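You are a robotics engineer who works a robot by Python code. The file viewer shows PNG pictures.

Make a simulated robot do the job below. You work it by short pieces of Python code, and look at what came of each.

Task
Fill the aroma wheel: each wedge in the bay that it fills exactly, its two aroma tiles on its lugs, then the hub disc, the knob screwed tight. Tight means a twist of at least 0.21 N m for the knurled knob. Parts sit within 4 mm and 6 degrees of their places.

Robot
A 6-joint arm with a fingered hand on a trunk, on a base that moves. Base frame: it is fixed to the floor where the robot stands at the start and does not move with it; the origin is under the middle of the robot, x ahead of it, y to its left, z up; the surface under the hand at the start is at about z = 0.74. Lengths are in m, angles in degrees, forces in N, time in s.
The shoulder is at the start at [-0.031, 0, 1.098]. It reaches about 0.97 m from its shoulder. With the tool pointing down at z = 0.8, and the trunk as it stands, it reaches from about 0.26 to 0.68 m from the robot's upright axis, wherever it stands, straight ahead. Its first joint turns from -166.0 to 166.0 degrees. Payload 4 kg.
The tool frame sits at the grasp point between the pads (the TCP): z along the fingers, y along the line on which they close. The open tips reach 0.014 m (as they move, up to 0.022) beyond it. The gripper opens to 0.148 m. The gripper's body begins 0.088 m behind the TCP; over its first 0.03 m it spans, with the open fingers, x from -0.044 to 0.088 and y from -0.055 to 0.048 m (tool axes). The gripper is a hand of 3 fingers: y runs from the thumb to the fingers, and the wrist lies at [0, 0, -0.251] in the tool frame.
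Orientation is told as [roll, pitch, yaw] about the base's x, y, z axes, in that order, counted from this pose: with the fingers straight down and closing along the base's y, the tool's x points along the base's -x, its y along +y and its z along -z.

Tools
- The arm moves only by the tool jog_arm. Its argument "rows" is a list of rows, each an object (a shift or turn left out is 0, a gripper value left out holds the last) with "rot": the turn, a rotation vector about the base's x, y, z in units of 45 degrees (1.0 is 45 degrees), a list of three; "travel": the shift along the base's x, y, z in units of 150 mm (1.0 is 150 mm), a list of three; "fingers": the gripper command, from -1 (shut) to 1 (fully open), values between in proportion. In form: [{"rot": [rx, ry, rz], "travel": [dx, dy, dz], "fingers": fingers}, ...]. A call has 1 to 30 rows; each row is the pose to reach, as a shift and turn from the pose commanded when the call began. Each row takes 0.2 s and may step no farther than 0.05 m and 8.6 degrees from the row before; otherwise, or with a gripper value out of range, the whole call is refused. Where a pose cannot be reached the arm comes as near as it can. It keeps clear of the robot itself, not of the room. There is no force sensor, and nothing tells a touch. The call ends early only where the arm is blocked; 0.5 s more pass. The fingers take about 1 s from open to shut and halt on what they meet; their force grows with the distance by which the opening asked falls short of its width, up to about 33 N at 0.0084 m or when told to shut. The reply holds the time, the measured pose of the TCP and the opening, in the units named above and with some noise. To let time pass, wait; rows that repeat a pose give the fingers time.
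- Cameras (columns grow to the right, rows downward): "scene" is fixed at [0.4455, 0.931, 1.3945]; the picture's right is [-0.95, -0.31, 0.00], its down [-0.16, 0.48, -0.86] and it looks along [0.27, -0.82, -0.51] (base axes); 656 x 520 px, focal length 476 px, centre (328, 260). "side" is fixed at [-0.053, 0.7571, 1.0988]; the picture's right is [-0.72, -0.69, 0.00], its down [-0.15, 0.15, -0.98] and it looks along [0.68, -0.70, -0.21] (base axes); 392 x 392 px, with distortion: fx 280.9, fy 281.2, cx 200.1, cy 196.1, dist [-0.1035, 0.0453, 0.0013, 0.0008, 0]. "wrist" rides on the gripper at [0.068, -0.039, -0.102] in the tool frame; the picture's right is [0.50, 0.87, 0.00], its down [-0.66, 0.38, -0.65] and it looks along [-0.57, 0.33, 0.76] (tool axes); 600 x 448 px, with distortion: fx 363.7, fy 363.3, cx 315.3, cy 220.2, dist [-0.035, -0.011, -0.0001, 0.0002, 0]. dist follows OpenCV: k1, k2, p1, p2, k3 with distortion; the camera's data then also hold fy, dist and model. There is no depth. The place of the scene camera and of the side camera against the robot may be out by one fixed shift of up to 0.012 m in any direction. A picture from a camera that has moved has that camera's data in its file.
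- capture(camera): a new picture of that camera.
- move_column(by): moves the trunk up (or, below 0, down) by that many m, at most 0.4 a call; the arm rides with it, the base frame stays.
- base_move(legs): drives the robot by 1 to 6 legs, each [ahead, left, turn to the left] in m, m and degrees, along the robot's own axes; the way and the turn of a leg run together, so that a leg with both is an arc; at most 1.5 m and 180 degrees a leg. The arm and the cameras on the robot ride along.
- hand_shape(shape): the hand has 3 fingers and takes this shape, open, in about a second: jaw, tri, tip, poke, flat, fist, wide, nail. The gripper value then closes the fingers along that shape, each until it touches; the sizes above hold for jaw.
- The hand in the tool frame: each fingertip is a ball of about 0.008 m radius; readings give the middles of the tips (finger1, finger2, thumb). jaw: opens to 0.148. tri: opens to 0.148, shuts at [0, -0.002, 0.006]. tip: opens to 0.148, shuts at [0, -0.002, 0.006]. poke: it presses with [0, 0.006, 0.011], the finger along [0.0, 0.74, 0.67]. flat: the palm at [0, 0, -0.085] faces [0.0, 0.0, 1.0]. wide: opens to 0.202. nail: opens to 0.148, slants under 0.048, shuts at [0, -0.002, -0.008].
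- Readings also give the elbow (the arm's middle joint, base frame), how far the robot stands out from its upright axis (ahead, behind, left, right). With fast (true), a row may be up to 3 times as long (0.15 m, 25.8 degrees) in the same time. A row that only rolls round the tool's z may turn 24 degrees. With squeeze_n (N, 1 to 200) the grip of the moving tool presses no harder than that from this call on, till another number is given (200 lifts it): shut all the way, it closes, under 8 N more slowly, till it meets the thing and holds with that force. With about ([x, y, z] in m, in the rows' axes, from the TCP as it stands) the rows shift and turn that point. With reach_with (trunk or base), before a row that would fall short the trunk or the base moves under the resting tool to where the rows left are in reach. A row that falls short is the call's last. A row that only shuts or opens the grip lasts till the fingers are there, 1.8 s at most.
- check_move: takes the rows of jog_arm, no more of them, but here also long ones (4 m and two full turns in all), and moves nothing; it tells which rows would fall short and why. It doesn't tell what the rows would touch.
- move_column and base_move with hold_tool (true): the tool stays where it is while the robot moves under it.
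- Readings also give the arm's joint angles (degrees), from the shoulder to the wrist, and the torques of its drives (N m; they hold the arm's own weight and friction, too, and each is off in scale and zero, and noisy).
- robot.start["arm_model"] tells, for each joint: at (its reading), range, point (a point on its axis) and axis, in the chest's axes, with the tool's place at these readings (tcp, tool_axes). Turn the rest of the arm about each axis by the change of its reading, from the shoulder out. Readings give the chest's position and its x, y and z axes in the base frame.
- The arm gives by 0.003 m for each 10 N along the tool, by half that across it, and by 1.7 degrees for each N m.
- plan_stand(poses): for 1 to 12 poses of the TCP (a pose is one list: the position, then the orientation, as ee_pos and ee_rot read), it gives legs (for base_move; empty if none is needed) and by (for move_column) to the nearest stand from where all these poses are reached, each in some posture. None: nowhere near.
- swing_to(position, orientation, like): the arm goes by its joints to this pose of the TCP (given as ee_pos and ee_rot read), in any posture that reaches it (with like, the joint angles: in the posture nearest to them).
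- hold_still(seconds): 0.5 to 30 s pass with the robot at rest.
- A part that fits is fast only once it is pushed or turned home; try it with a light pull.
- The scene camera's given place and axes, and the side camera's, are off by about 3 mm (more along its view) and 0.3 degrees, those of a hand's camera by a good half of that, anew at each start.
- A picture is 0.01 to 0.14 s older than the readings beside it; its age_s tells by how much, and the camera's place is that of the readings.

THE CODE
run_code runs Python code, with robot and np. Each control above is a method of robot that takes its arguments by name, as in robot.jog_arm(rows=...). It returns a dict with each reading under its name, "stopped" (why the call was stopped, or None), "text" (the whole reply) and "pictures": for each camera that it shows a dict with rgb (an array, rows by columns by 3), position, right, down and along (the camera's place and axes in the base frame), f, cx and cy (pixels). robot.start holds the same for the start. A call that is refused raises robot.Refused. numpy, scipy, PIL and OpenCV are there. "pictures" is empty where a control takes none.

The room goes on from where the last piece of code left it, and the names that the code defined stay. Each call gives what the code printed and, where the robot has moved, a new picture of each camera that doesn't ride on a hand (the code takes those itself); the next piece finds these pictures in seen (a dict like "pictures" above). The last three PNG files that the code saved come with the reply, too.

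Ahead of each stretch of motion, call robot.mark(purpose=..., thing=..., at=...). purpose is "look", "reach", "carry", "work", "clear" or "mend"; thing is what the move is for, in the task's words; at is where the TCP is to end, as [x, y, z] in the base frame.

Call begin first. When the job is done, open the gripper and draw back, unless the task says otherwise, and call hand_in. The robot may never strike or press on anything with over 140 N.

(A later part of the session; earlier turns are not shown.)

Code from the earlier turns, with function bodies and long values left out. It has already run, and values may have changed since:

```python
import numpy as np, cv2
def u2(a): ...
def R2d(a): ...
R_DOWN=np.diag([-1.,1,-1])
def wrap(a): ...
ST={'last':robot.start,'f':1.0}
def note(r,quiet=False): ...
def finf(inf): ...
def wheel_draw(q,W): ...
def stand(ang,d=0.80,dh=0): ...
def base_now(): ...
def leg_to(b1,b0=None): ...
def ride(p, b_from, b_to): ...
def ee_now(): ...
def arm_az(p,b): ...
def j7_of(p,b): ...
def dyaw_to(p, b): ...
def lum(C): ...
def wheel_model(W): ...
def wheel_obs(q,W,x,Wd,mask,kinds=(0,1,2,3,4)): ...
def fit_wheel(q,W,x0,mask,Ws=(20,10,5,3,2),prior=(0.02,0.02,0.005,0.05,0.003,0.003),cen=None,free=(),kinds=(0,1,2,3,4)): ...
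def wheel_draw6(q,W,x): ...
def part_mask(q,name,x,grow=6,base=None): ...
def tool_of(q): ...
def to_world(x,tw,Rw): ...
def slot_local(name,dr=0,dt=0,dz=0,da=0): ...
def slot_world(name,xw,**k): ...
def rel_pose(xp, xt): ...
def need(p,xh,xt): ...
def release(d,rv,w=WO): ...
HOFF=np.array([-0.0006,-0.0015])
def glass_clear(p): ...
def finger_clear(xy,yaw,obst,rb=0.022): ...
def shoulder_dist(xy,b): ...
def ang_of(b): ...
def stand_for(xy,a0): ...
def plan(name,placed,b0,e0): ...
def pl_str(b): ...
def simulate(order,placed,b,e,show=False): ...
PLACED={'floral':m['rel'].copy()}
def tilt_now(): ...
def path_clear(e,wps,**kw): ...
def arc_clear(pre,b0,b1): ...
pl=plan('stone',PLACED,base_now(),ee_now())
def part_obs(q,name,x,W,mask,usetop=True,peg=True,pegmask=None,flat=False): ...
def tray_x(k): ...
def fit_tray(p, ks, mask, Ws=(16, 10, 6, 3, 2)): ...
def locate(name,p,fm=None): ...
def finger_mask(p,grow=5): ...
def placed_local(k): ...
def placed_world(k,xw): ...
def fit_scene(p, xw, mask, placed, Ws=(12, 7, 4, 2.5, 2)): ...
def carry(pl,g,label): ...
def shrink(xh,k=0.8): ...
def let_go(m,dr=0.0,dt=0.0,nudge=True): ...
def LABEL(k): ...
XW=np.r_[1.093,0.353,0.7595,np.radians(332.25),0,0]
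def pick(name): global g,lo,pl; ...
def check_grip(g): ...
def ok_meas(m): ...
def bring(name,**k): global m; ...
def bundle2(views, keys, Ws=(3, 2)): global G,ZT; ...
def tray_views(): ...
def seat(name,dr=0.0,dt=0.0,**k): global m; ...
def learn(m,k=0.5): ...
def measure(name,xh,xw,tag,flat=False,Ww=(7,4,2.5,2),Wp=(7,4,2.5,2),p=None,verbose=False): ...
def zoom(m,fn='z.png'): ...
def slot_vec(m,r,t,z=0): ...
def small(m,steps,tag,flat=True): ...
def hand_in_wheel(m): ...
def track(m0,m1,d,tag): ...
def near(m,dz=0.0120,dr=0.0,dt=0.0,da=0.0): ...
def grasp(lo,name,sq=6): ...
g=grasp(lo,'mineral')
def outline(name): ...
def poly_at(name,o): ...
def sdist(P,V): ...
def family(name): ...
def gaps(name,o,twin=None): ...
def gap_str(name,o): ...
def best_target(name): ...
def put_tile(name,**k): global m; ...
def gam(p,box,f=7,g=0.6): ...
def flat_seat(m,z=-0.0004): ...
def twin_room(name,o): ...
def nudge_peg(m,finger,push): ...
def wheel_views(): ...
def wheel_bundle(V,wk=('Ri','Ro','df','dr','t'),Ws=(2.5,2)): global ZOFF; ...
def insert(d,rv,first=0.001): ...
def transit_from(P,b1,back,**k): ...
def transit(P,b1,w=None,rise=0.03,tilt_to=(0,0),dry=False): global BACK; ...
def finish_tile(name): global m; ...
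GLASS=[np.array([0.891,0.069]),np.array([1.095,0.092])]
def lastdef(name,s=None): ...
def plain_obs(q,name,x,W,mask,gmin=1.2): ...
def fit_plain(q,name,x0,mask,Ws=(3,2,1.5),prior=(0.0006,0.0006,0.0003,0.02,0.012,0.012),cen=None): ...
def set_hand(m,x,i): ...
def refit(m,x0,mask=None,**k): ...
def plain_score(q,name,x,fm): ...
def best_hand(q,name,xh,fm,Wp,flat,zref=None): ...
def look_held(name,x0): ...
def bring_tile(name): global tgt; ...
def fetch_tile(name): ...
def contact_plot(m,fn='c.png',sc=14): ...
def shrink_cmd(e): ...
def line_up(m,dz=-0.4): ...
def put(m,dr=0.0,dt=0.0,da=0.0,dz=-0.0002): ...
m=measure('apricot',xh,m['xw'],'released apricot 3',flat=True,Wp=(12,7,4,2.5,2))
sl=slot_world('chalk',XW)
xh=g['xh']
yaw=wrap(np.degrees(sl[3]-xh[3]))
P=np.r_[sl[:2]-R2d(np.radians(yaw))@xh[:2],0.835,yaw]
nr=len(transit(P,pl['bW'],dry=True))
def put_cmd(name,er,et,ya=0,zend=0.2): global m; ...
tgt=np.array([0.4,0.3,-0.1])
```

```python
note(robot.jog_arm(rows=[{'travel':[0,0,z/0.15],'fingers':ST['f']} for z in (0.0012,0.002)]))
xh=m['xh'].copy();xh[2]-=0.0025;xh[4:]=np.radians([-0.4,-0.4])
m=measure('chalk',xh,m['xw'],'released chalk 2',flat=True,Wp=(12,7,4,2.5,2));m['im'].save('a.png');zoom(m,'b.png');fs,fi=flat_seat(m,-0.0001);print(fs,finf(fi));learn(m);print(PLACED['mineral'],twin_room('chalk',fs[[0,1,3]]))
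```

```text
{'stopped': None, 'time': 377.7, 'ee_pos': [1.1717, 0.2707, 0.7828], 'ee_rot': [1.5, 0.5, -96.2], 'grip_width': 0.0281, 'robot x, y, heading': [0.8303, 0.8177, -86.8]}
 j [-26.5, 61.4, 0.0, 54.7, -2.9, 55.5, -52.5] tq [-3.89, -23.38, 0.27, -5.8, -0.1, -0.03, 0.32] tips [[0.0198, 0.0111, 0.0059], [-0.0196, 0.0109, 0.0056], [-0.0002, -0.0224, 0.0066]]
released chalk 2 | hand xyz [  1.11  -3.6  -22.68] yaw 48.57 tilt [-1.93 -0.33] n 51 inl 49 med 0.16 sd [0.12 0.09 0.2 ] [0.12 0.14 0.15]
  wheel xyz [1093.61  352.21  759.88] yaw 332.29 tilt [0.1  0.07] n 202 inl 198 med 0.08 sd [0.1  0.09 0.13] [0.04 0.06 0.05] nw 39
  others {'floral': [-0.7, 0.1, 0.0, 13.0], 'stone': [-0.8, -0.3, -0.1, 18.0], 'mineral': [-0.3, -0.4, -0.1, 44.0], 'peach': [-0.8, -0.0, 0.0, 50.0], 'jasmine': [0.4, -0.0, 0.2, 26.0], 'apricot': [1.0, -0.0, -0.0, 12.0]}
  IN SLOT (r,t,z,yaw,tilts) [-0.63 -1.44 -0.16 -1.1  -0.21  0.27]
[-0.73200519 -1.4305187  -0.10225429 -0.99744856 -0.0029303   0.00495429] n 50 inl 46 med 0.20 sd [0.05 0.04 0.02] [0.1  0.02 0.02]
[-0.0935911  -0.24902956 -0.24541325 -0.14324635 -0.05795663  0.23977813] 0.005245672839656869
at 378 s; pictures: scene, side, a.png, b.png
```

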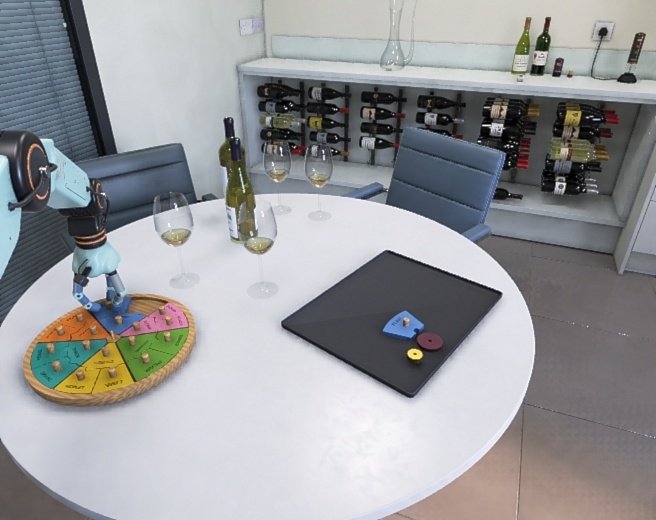

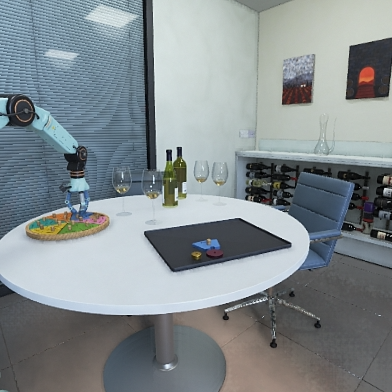

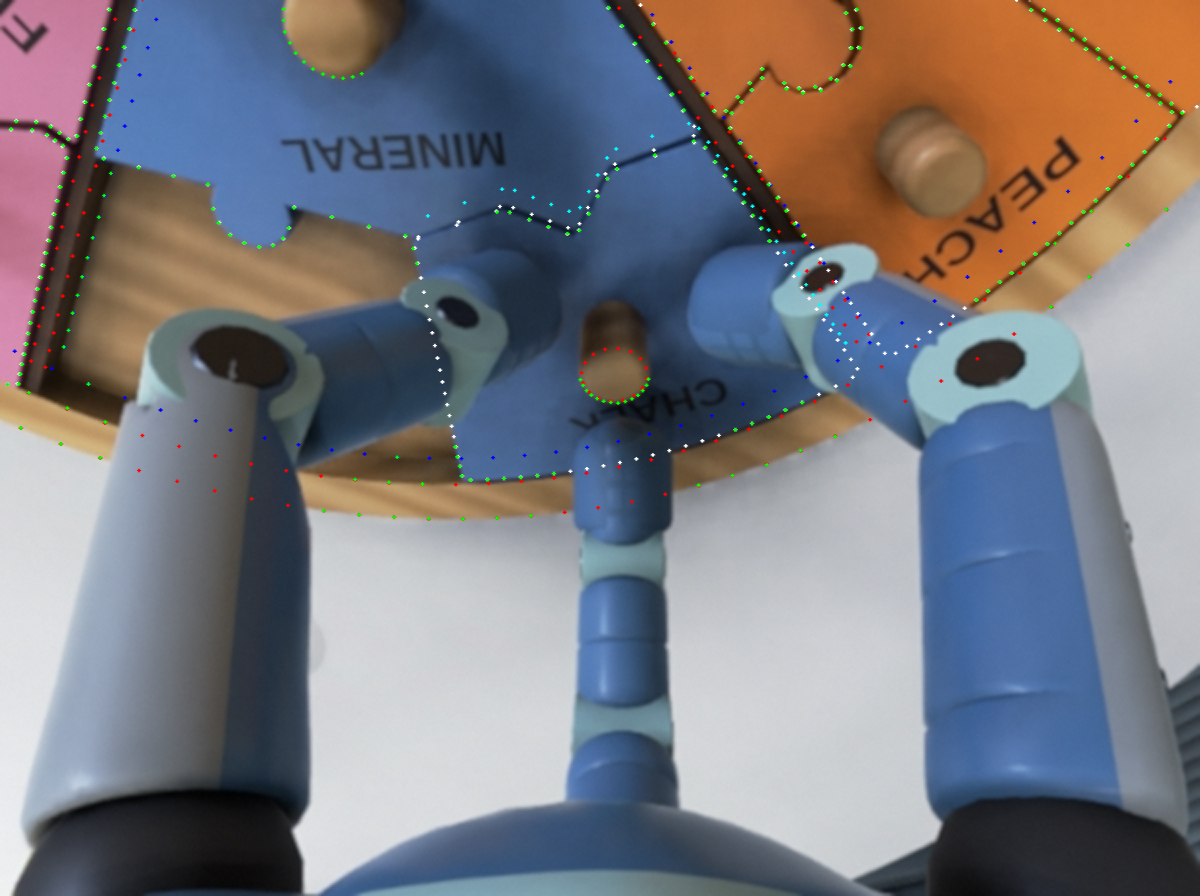

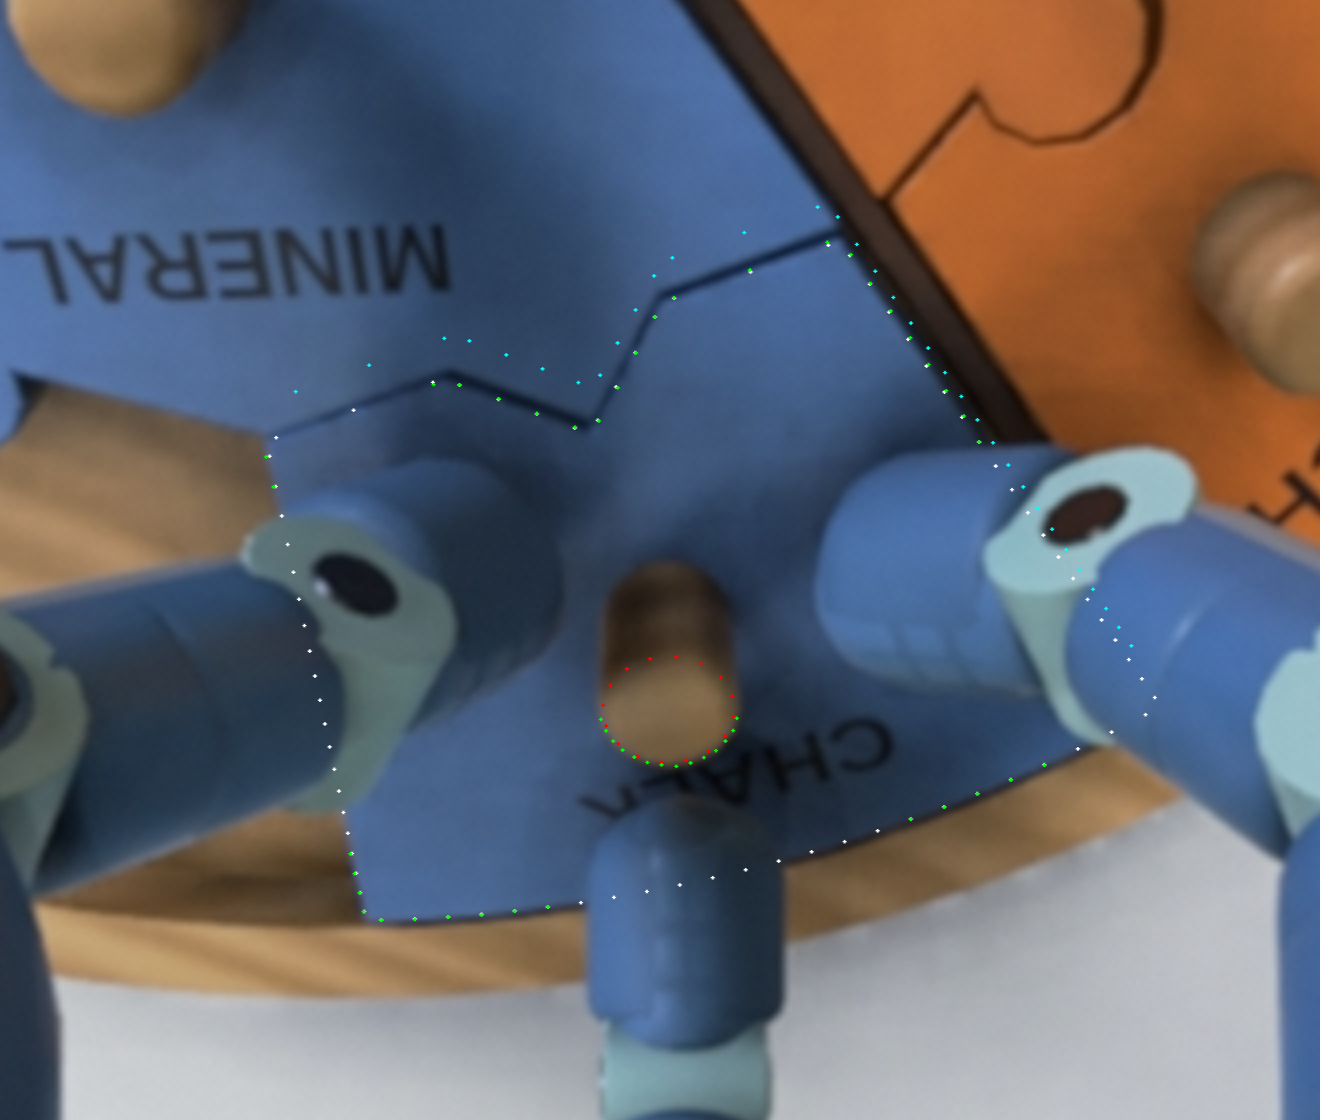

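```python
tw,Rw=tool_of(m['p']);tip=(R_DOWN@np.array(ST['last']['fingertips'][2]))[:2]+HOFF
v=m['xh'][:2]-tip;L=np.linalg.norm(v);u=Rw@np.r_[v/L,0];u[2]=0;az=np.degrees(np.arctan2(u[1],u[0]));print(L,az)
gap=L-0.0127;w=np.r_[u2(np.radians(10)),0];P=[u*gap*0.5+[0,0,-0.001],u*gap+[0,0,-0.0016],u*gap+w*0.0013+[0,0,-0.0016],u*gap+w*0.0022+[0,0,-0.0016],u*gap+w*0.0022+[0,0,-0.0016]]
robot.mark(purpose='mend',thing=LABEL('chalk'),at=[float(a) for a in tw+P[-1]])
note(robot.jog_arm(rows=[{'travel':list(a/0.15),'fingers':ST['f']} for a in P],squeeze_n=4));xh=m['xh'].copy();xh[:2]-=v/L*gap;xh[2]+=0.001
m=measure('chalk',xh,m['xw'],'nudged chalk',flat=True,Wp=(12,7,4,2.5,2));m['im'].save('a.png');fs,fi=flat_seat(m,-0.0001);print(fs,finf(fi));learn(m);print(PLACED['mineral'],twin_room('chalk',fs[[0,1,3]]))
```

```text
0.020355248461434935 -10.392560519768658
{'stopped': None, 'time': 378.8, 'ee_pos': [1.1825, 0.2691, 0.7816], 'ee_rot': [1.4, 0.5, -96.1], 'grip_width': 0.0283, 'robot x, y, heading': [0.8303, 0.8177, -86.8]}
 j [-27.2, 62.8, 0.0, 51.9, -3.0, 56.9, -51.9] tq [-4.02, -24.07, 0.28, -5.85, 0.15, -0.19, 0.27] tips [[0.0198, 0.0111, 0.0059], [-0.0196, 0.0109, 0.0056], [-0.0002, -0.0224, 0.0066]]
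nudged chalk | hand xyz [  0.93 -10.93 -20.99] yaw 49.78 tilt [-1.72 -0.4 ] n 50 inl 49 med 0.13 sd [0.08 0.05 0.14] [0.08 0.14 0.13]
  wheel xyz [1091.31  352.54  759.33] yaw 332.53 tilt [ 0.09 -0.53] n 152 inl 150 med 0.11 sd [0.16 0.11 0.17] [0.06 0.08 0.08] nw 37
  others {'floral': [-0.3, 0.9, -0.1, 7.0], 'stone': [0.1, -0.3, -0.1, 15.0], 'mineral': [-0.1, 0.2, -0.2, 36.0], 'peach': [0.7, -0.2, -0.3, 46.0], 'apricot': [0.9, -0.5, -0.2, 11.0]}
  IN SLOT (r,t,z,yaw,tilts) [ 1.45  0.85 -0.38 -0.21 -0.52  0.47]
[ 1.25984583  0.86746956 -0.10529996 -0.06753911 -0.00147541  0.00629696] n 49 inl 42 med 0.22 sd [0.05 0.05 0.02] [0.1  0.02 0.02]
[-0.10601892 -0.0469872  -0.24541325 -0.15770362 -0.05795663  0.23977813] 0.7902438854240226
at 379 s; pictures: scene, side, a.png
```

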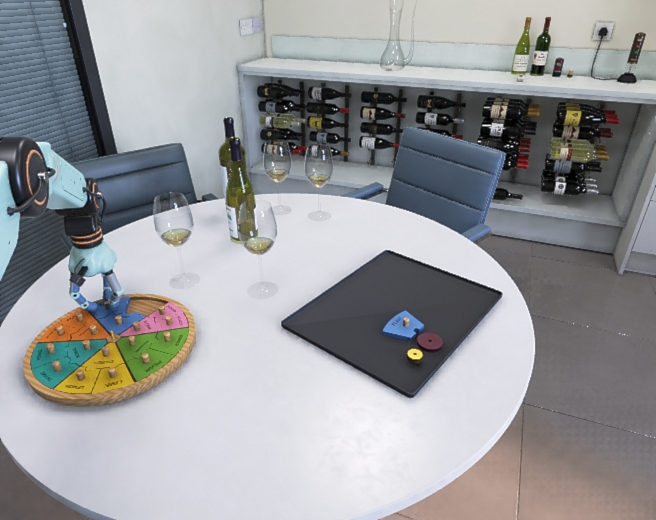

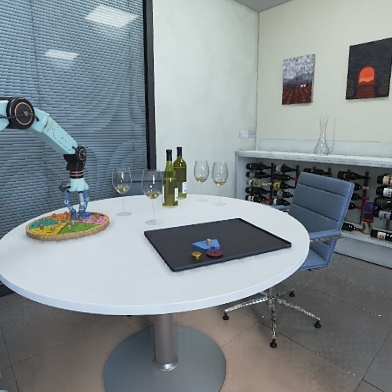

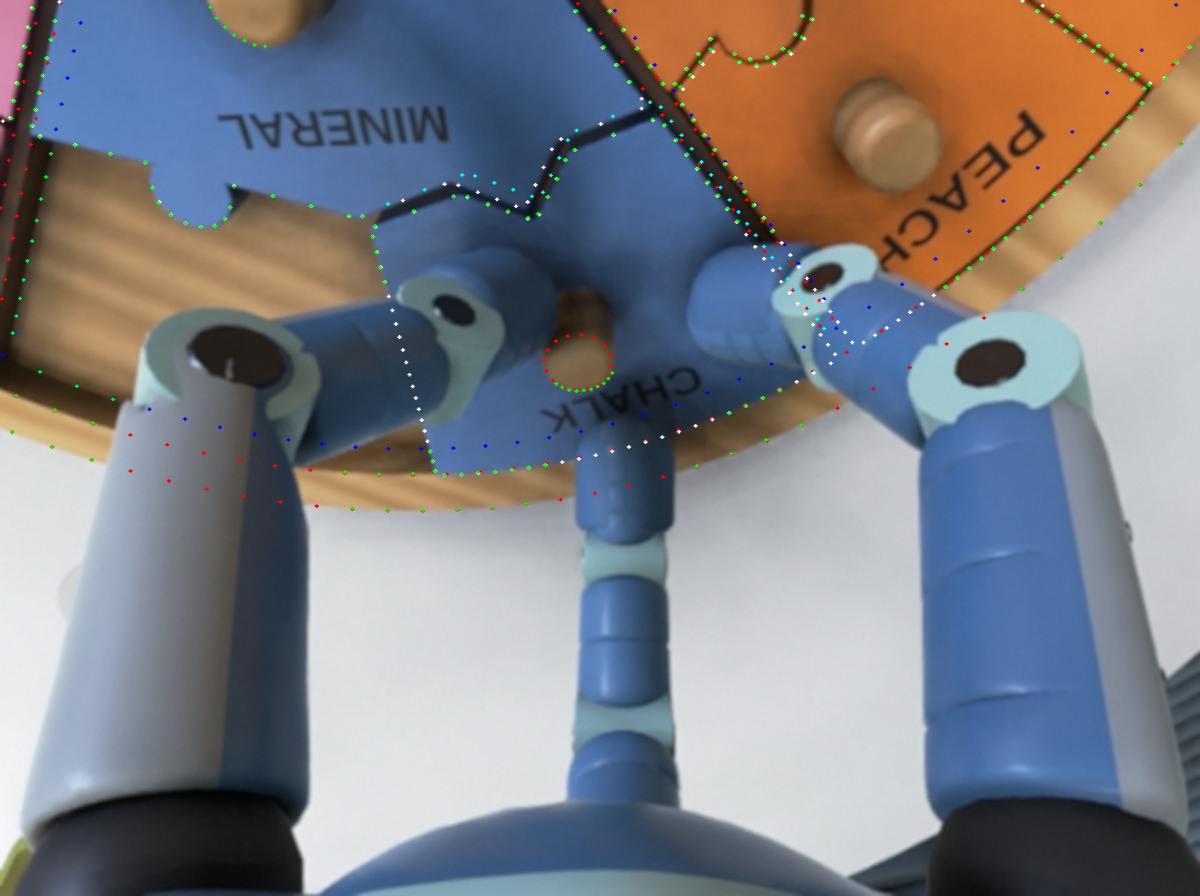

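```python
PLACED['chalk']=np.array([0.75,0.55,-0.1,-0.1,0,0]);PLACED['mineral'][[0,1,3]]=[-0.3,-0.35,-0.1];PLACED['peach'][[0,1,3]]=[-0.8,0,0]
BACK=-u*0.003;HZ=-0.0208
pl=plan('flint',PLACED,base_now(),ee_now());print(pl_str(pl));print(lastdef('arc_clear'))
P2=pl['P2'];pre=ride(P2,pl['bW'],pl['bT']);print(np.round(pre,3),arc_clear(pre,pl['bT'],pl['bW']),glass_clear(P2),[np.linalg.norm(P2[:2]-gl) for gl in GLASS],'camera az',wrap(P2[3]+210))
P1=pl['P1'].copy();P1[2]=0.83;rows=transit(P1,pl['bT'],dry=True);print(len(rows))
```

```text
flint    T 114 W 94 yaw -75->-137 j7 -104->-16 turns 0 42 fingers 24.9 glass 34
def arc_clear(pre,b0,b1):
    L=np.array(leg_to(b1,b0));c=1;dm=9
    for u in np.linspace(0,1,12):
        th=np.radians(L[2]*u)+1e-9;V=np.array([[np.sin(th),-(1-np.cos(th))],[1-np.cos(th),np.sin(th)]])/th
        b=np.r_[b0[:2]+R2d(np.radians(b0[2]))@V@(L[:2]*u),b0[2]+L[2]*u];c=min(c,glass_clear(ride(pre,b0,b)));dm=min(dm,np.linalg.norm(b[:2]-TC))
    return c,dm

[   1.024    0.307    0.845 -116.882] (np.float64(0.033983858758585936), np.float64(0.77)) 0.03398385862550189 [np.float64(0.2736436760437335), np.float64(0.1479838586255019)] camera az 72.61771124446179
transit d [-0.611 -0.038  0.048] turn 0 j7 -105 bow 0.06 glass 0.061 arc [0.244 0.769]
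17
at 379 s; pictures: none, as the robot has not moved
```

```python
s=lastdef('transit',open('mot.py').read()).replace('c>0.035 and ac[0]>0.035','c>0.030 and ac[0]>0.030')
exec(s);open('mot.py','a').write('\n'+s)
fetch_tile('flint')
```

```text
flint    T 114 W 94 yaw -75->-137 j7 -104->-16 turns 0 42 fingers 24.9 glass 34
transit d [-0.611 -0.038  0.048] turn 0 j7 -105 bow 0.06 glass 0.061 arc [0.244 0.769]
base [0.5657, 0.7553, -66.3] for [  0.564   0.753 -66.   ] [] None
{'stopped': None, 'time': 385.6, 'ee_pos': [0.5316, 0.1142, 0.8281], 'ee_rot': [0.2, -0.1, -75.5], 'grip_width': 0.0282, 'robot x, y, heading': [0.5657, 0.7553, -66.3]}
 j [26.1, 56.5, 0.0, 56.6, 4.7, 58.9, -108.8] tq [-0.26, -23.18, 0.35, -6.04, -0.06, 0.01, 0.24] tips [[0.0198, 0.0111, 0.0059], [-0.0196, 0.0109, 0.0056], [-0.0002, -0.0224, 0.0066]]
camera off [ 0.4 -0.1 -0.5 -1.1 -3.1 -2.5] med 0.06 n 52
found flint xyz [530.31 113.02 751.31] yaw -21.60 tilt [-0.   -0.01] n 65 inl 65 med 0.09 sd [0.06 0.05 0.15] [0.1  0.06 0.06] | off [-0.  -0.  -0.1] | move [ -1.5  -0.7 -57.1]
{'stopped': None, 'time': 387.9, 'ee_pos': [0.5313, 0.1122, 0.7719], 'ee_rot': [0.2, -0.1, -75.5], 'grip_width': 0.0084, 'robot x, y, heading': [0.566, 0.7554, -66.3]}
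 j [25.8, 62.4, 0.0, 54.3, 4.8, 55.3, -108.9] tq [-0.13, -23.45, 0.46, -6.13, -0.17, -0.08, 0.31] tips [[0.0119, 0.008, 0.0064], [-0.0103, 0.0055, 0.0057], [0.0002, -0.012, 0.0052]]
held xyz [ -1.55  -1.   -21.68] yaw 53.35 tilt [-0.03  0.14] n 72 inl 64 med 0.26 sd [0.09 0.06 0.15] [0.09 0.14 0.14]
target [-0.16 -0.13  0.35] {'wedge': 0.73, 'rib': 0.62, 'rim': 0.91, 'twin': 1.62}
transit d [0.493 0.193 0.063] turn -42 j7 -22 bow 0.03 glass 0.081 arc [0.032 0.77 ]
base [0.8305, 0.8152, -86.2] for [  0.83    0.819 -86.5  ] [] None
{'stopped': None, 'time': 394.3, 'ee_pos': [1.1015, 0.2411, 0.8345], 'ee_rot': [-0.3, 0.2, -137.1], 'grip_width': 0.0089, 'robot x, y, heading': [0.8305, 0.8152, -86.2]}
 j [-20.7, 55.6, 0.0, 56.7, -3.5, 59.8, -16.7] tq [-3.49, -23.33, 0.29, -6.02, -0.04, -0.04, 0.29] tips [[0.0114, 0.0057, 0.0048], [-0.009, 0.0047, 0.0047], [0.0008, -0.0111, 0.006]]
hover flint | hand xyz [ -0.81  -0.52 -20.79] yaw 52.90 tilt [ 0.49 -0.37] n 54 inl 50 med 0.27 sd [0.13 0.06 0.2 ] [0.1  0.2  0.16]
  wheel xyz [1092.07  353.66  758.61] yaw 332.29 tilt [-0.08 -0.26] n 312 inl 309 med 0.11 sd [0.13 0.11 0.2 ] [0.07 0.1  0.06] nw 24
  others {'floral': [-1.0, 0.3, -0.3, 47.0], 'orchard': [-0.2, -0.3, 0.0, 7.0], 'mineral': [-0.3, -0.3, -0.1, 28.0], 'jasmine': [0.3, 0.1, 0.2, 46.0], 'quince': [0.5, 0.3, -0.2, 31.0], 'acacia': [-1.2, -0.3, 0.2, 77.0], 'chalk': [0.9, 0.5, 0.1, 52.0]}
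  IN SLOT (r,t,z,yaw,tilts) [-2.26 -0.87 54.18 -0.27 -0.32 -0.24]
near [  1.1  -2.1 -42.2] [ 0.15 -0.3   0.62]
{'stopped': None, 'time': 395.7, 'ee_pos': [1.1047, 0.2402, 0.7929], 'ee_rot': [-0.1, 0.7, -136.5], 'grip_width': 0.0089, 'robot x, y, heading': [0.8308, 0.8153, -86.2]}
 j [-20.3, 59.8, 0.0, 55.3, -3.0, 57.0, -17.7] tq [-3.15, -22.89, 0.38, -6.08, -0.1, -0.09, 0.22] tips [[0.0114, 0.0057, 0.0048], [-0.009, 0.0047, 0.0047], [0.0008, -0.0111, 0.006]]
near flint | hand xyz [ -0.78  -0.51 -20.74] yaw 52.85 tilt [ 0.38 -0.54] n 55 inl 53 med 0.29 sd [0.12 0.06 0.17] [0.11 0.17 0.16]
  wheel xyz [1091.3   353.09  760.16] yaw 332.43 tilt [-0.07 -0.29] n 248 inl 246 med 0.09 sd [0.13 0.12 0.14] [0.08 0.08 0.05] nw 19
  others {'floral': [-0.9, 0.3, -0.2, 56.0], 'orchard': [-0.1, -0.2, 0.1, 10.0], 'mineral': [-0.3, -0.2, -0.1, 17.0], 'jasmine': [0.4, 0.1, 0.2, 23.0], 'quince': [0.4, 0.4, -0.3, 20.0], 'acacia': [-1.1, -0.3, 0.2, 71.0], 'chalk': [0.9, 3.9, 1.7, 32.0]}
  IN SLOT (r,t,z,yaw,tilts) [-1.35 -0.25 13.08  0.13 -0.04 -0.07]
  track near cmd(rad,tan) [2.37 0.09] err [-1.19  0.19  1.03]
target [-0.16 -0.13  0.35] {'wedge': 0.73, 'rib': 0.62, 'rim': 0.91, 'twin': 3.38} now {'wedge': -0.22, 'rib': 0.21, 'rim': 2.14, 'twin': 3.04}
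at 396 s; pictures: scene, side, a.png, b.png, c.png
```

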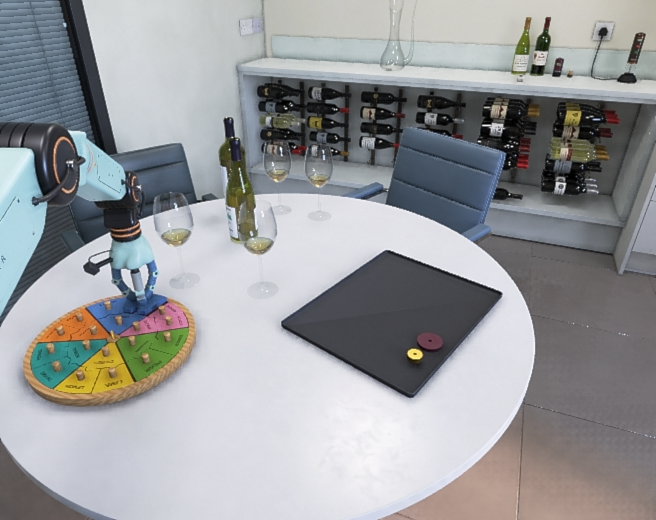

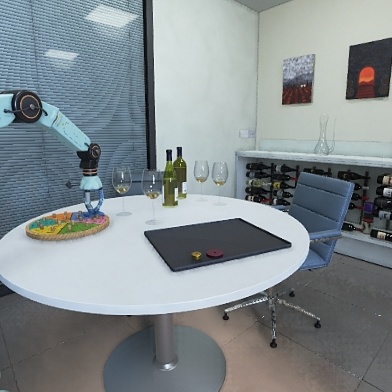

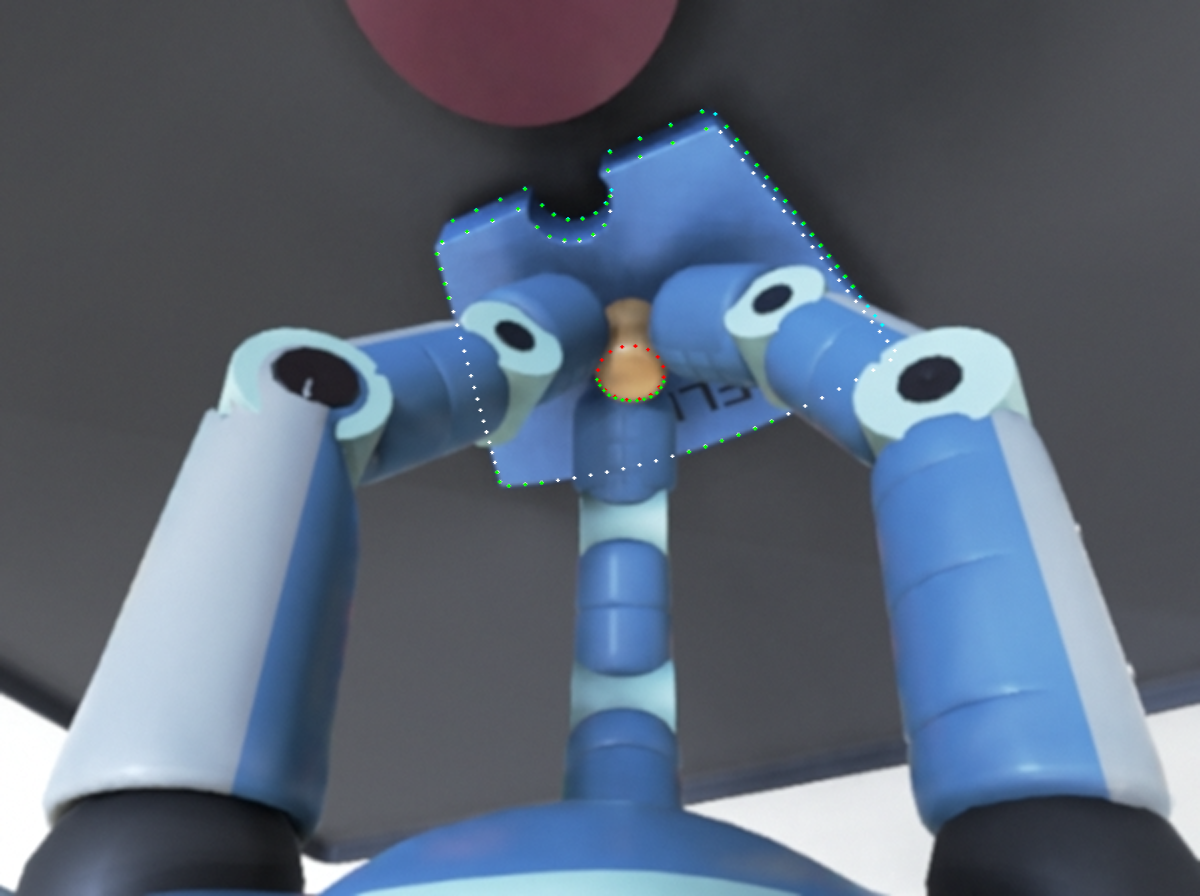

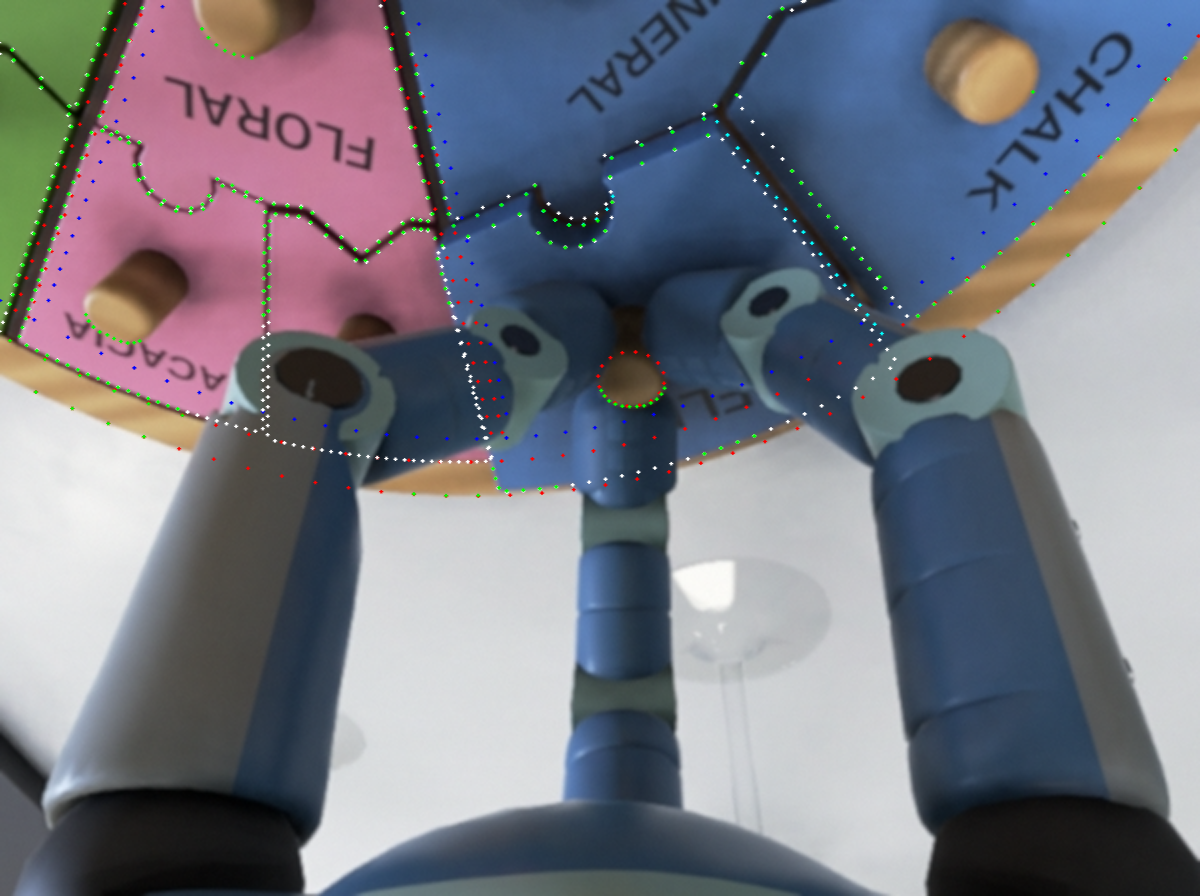

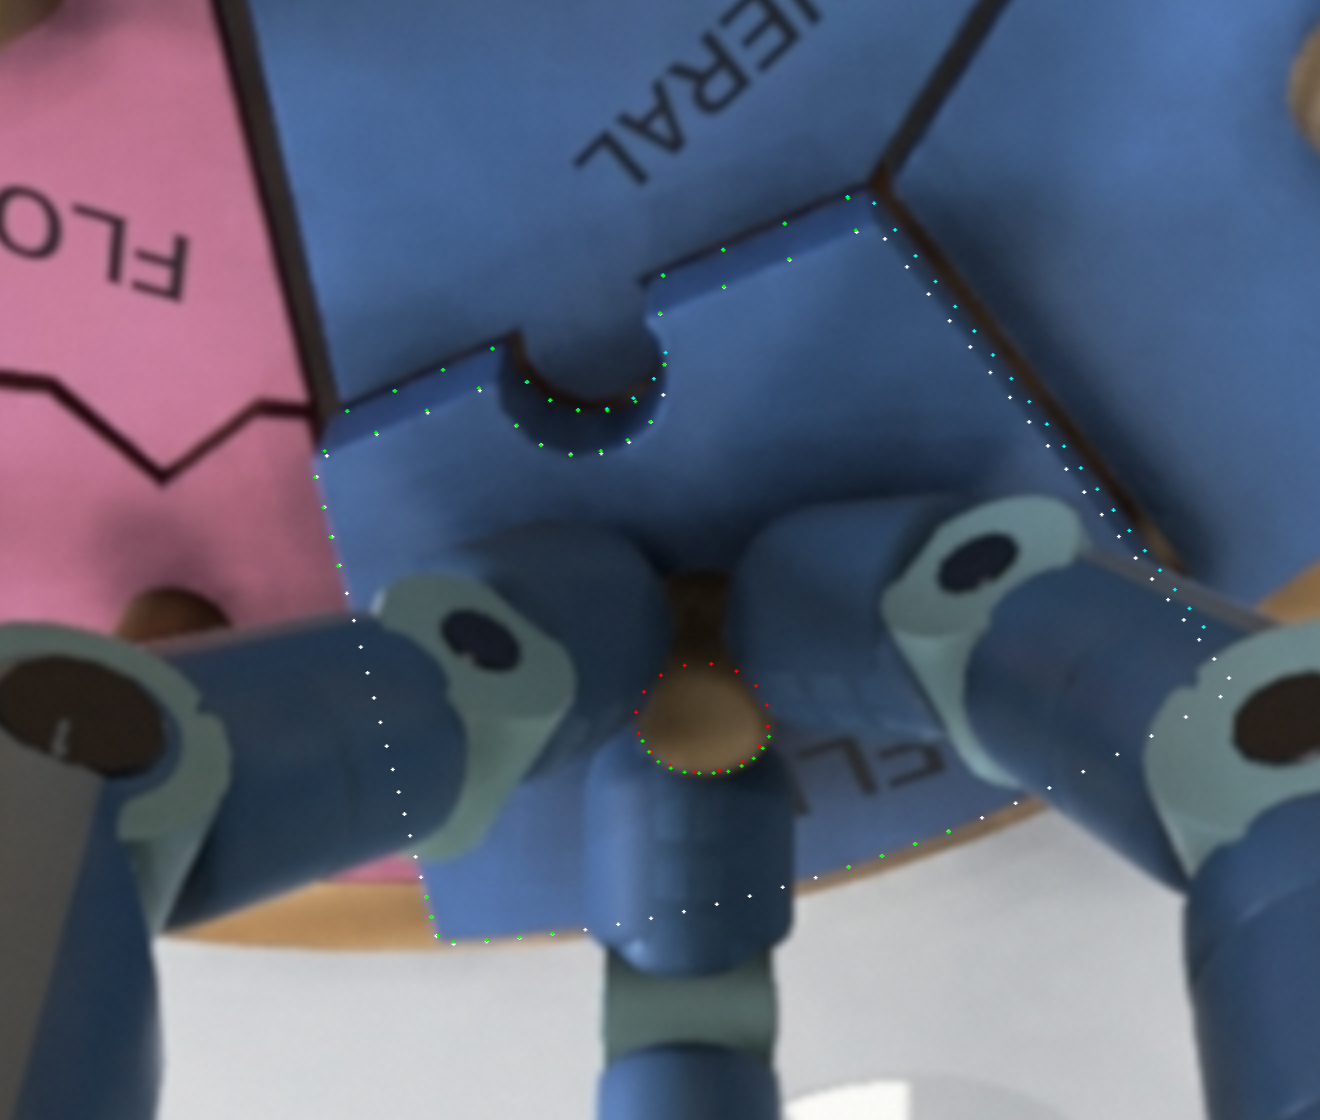

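```python
del PLACED['chalk']
m=measure('flint',m['xh'],m['xw'],'near flint',p=m['p']);CH=np.array([0.9,0.5,-0.1,0.1,0,0]);PLACED['chalk']=CH.copy();tgt=best_target('flint');print(tgt,gap_str('flint',tgt))
del PLACED['chalk'];m=line_up(m,dz=-1.0);PLACED['chalk']=CH.copy();zoom(m,'b.png');contact_plot(m)
```

```text
near flint | hand xyz [ -0.79  -0.51 -20.73] yaw 52.85 tilt [ 0.35 -0.56] n 55 inl 53 med 0.28 sd [0.12 0.06 0.17] [0.11 0.17 0.16]
  wheel xyz [1091.38  353.    760.2 ] yaw 332.37 tilt [-0.02 -0.27] n 220 inl 219 med 0.10 sd [0.13 0.13 0.14] [0.08 0.08 0.05] nw 23
  others {'floral': [-1.0, 0.3, -0.2, 56.0], 'orchard': [-0.1, -0.2, 0.1, 10.0], 'mineral': [-0.4, -0.2, -0.1, 17.0], 'jasmine': [0.3, 0.1, 0.2, 23.0], 'quince': [0.4, 0.4, -0.2, 20.0], 'acacia': [-1.1, -0.3, 0.2, 71.0]}
  IN SLOT (r,t,z,yaw,tilts) [-1.47 -0.21 13.17  0.18 -0.04 -0.12]
[-0.1606425  -0.12812928  0.35059558] {'wedge': 0.73, 'rib': 0.62, 'rim': 0.91, 'twin': 1.76}
{'stopped': None, 'time': 396.2, 'ee_pos': [1.1046, 0.2389, 0.7916], 'ee_rot': [-0.1, 0.6, -136.5], 'grip_width': 0.0089, 'robot x, y, heading': [0.8308, 0.8153, -86.2]}
 j [-20.3, 60.1, 0.0, 54.8, -3.0, 57.2, -17.8] tq [-2.99, -23.64, 0.05, -5.84, -0.05, 0.04, 0.27] tips [[0.0114, 0.0057, 0.0048], [-0.009, 0.0047, 0.0047], [0.0008, -0.0111, 0.006]]
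lined flint | hand xyz [ -0.81  -0.52 -20.71] yaw 52.81 tilt [ 0.38 -0.61] n 54 inl 54 med 0.21 sd [0.11 0.05 0.16] [0.1  0.16 0.15]
  wheel xyz [1091.49  352.4   759.82] yaw 332.27 tilt [ 0.06 -0.19] n 216 inl 216 med 0.10 sd [0.13 0.14 0.15] [0.08 0.08 0.05] nw 21
  others {'floral': [-0.9, 0.3, -0.2, 55.0], 'orchard': [-0.1, -0.2, 0.1, 10.0], 'mineral': [-0.3, -0.2, -0.1, 16.0], 'jasmine': [0.4, 0.1, 0.2, 23.0], 'quince': [0.4, 0.4, -0.2, 19.0], 'acacia': [-1.1, -0.2, 0.2, 72.0]}
  IN SLOT (r,t,z,yaw,tilts) [-0.96 -0.07 12.66  0.18 -0.1  -0.24]
raw xyz [ -0.81  -0.52 -20.71] yaw 52.81 tilt [ 0.38 -0.61]
  IN SLOT [-0.94 -0.08 12.65  0.2  -0.08 -0.2 ]
now {'wedge': 0.13, 'rib': 0.46, 'rim': 1.76}
at 396 s; pictures: scene, side, b.png, c.png
```

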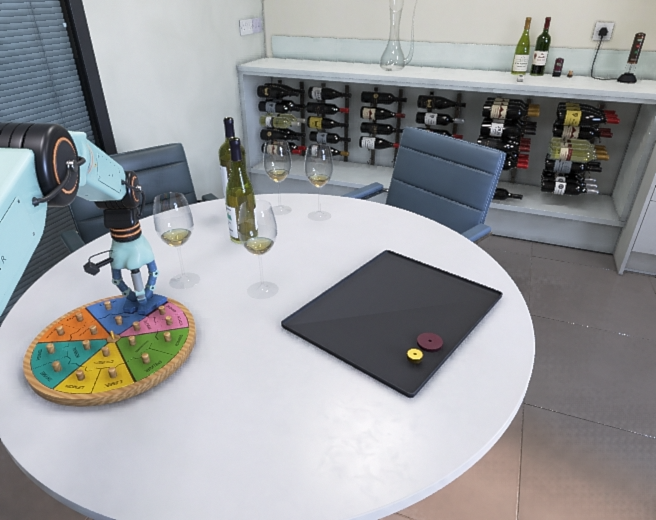

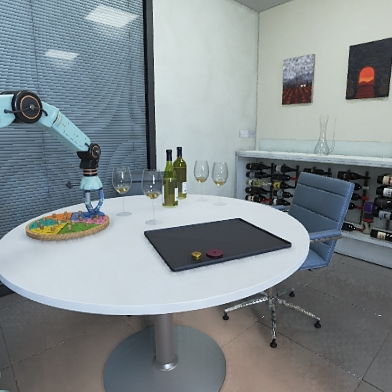

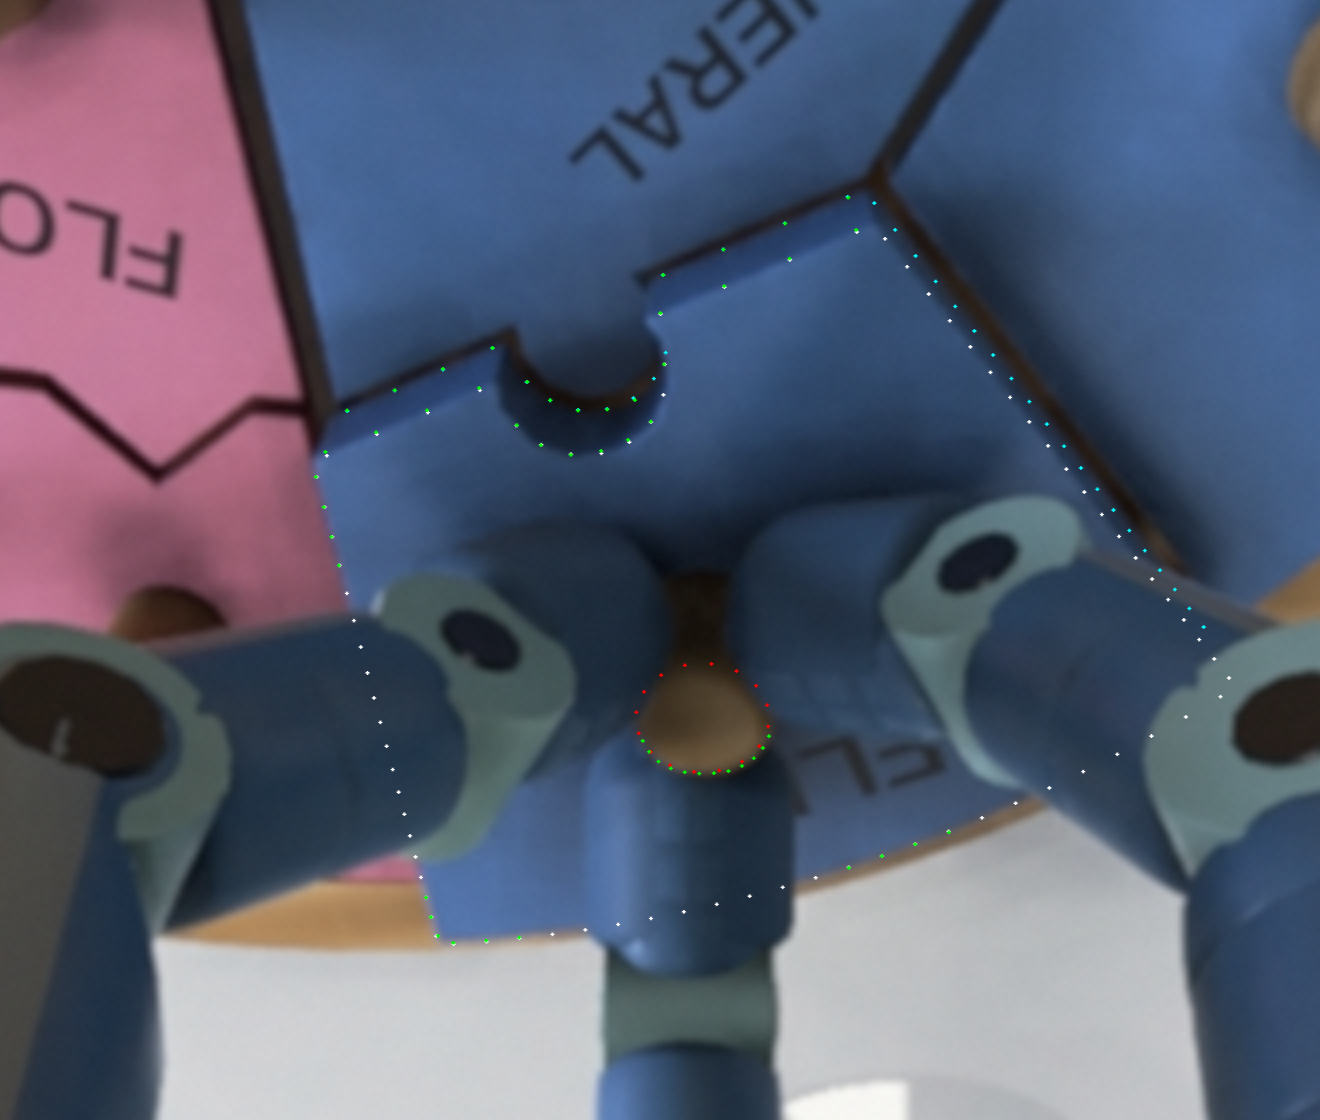

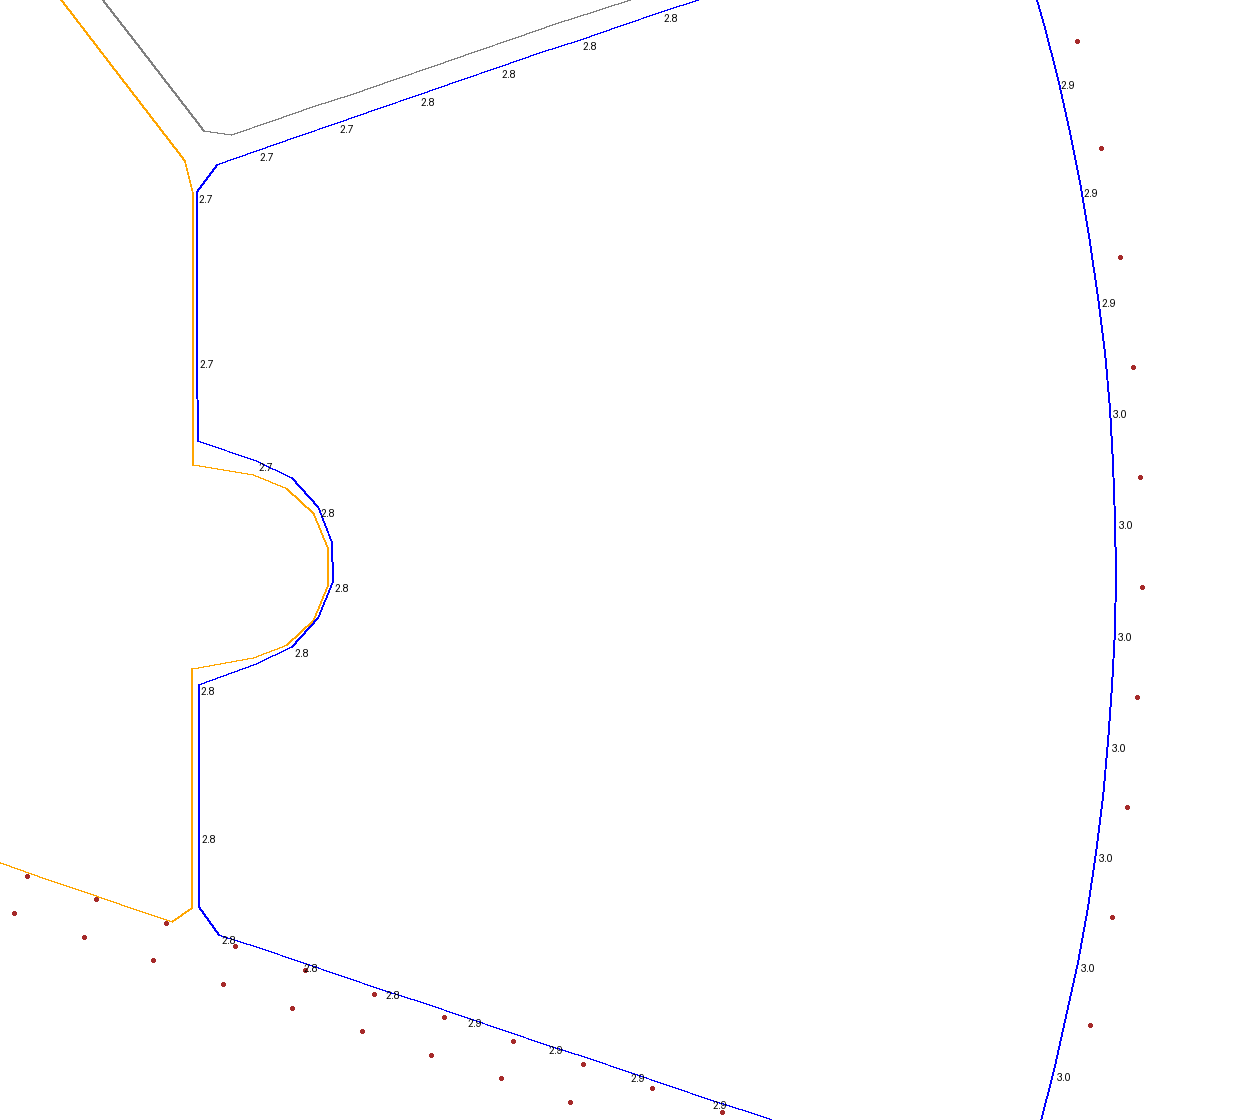

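```python
tgt=np.array([0.0,-0.05,0.3])
put_cmd('flint',1.0,0.0,0.0,zend=-0.3)
```

```text
{'stopped': None, 'time': 397.9, 'ee_pos': [1.105, 0.2369, 0.78], 'ee_rot': [-0.2, 0.7, -136.5], 'grip_width': 0.0087, 'robot x, y, heading': [0.8308, 0.8153, -86.2]}
 j [-20.2, 62.0, 0.0, 53.1, -3.0, 57.1, -17.8] tq [-2.41, -23.85, 0.15, -6.58, -0.21, -0.9, 0.26] tips [[0.0123, 0.006, 0.0047], [-0.009, 0.0047, 0.0047], [0.0008, -0.0111, 0.006]]
in flint | hand xyz [ -0.95  -0.59 -20.6 ] yaw 52.89 tilt [ 0.18 -0.38] n 54 inl 53 med 0.14 sd [0.09 0.05 0.16] [0.09 0.16 0.16]
  wheel xyz [1092.96  353.05  758.35] yaw 332.38 tilt [ 0.16 -0.22] n 220 inl 219 med 0.10 sd [0.13 0.12 0.13] [0.09 0.06 0.04] nw 20
  others {'floral': [-1.1, 0.2, -0.2, 56.0], 'orchard': [-0.1, -0.4, 0.1, 8.0], 'mineral': [-0.2, 0.2, 0.4, 16.0], 'jasmine': [0.2, -0.0, 0.2, 35.0], 'acacia': [-1.1, -0.4, 0.1, 55.0], 'chalk': [0.9, 0.8, 0.3, 30.0]}
  IN SLOT (r,t,z,yaw,tilts) [ 1.02  0.62  0.24  0.19 -0.06  0.03]
{'wedge': -0.32, 'rib': 1.77, 'rim': -0.07, 'twin': 1.55}
let go [-0.78  0.95 -0.04] [ 0.  0. -0.]
{'stopped': None, 'time': 399.2, 'ee_pos': [1.1041, 0.2378, 0.7811], 'ee_rot': [-0.1, 0.6, -136.5], 'grip_width': 0.0289, 'robot x, y, heading': [0.8308, 0.8153, -86.2]}
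 j [-20.2, 61.7, 0.0, 53.3, -3.0, 57.0, -17.8] tq [-3.37, -23.4, 0.18, -5.93, -0.06, 0.07, 0.29] tips [[0.0188, 0.0107, 0.0063], [-0.0194, 0.0114, 0.007], [0.0002, -0.0221, 0.0058]]
released flint | hand xyz [ -1.26  -1.01 -20.98] yaw 52.79 tilt [ 0.11 -0.67] n 53 inl 51 med 0.12 sd [0.1  0.06 0.17] [0.09 0.14 0.14]
  wheel xyz [1093.39  352.41  760.81] yaw 332.32 tilt [ 0.08 -0.26] n 212 inl 207 med 0.12 sd [0.14 0.11 0.13] [0.09 0.06 0.05] nw 20
  others {'floral': [-1.0, 0.2, -0.2, 55.0], 'orchard': [-0.2, -0.4, 0.0, 7.0], 'mineral': [-0.1, 0.1, 0.3, 16.0], 'jasmine': [0.3, -0.1, 0.2, 41.0], 'acacia': [-1.1, -0.4, 0.1, 44.0], 'chalk': [1.0, 0.7, 0.3, 29.0]}
  IN SLOT (r,t,z,yaw,tilts) [ 1.15  0.55 -0.26  0.1  -0.29 -0.11]
SEATED flint [ 1.07  0.59 -0.1   0.16 -0.01 -0.  ] n 53 inl 53 med 0.15 sd [0.04 0.04 0.02] [0.08 0.02 0.02] {'wedge': -0.31, 'rib': 1.77, 'rim': -0.12, 'twin': 1.62}
at 399 s; pictures: scene, side, a.png
```

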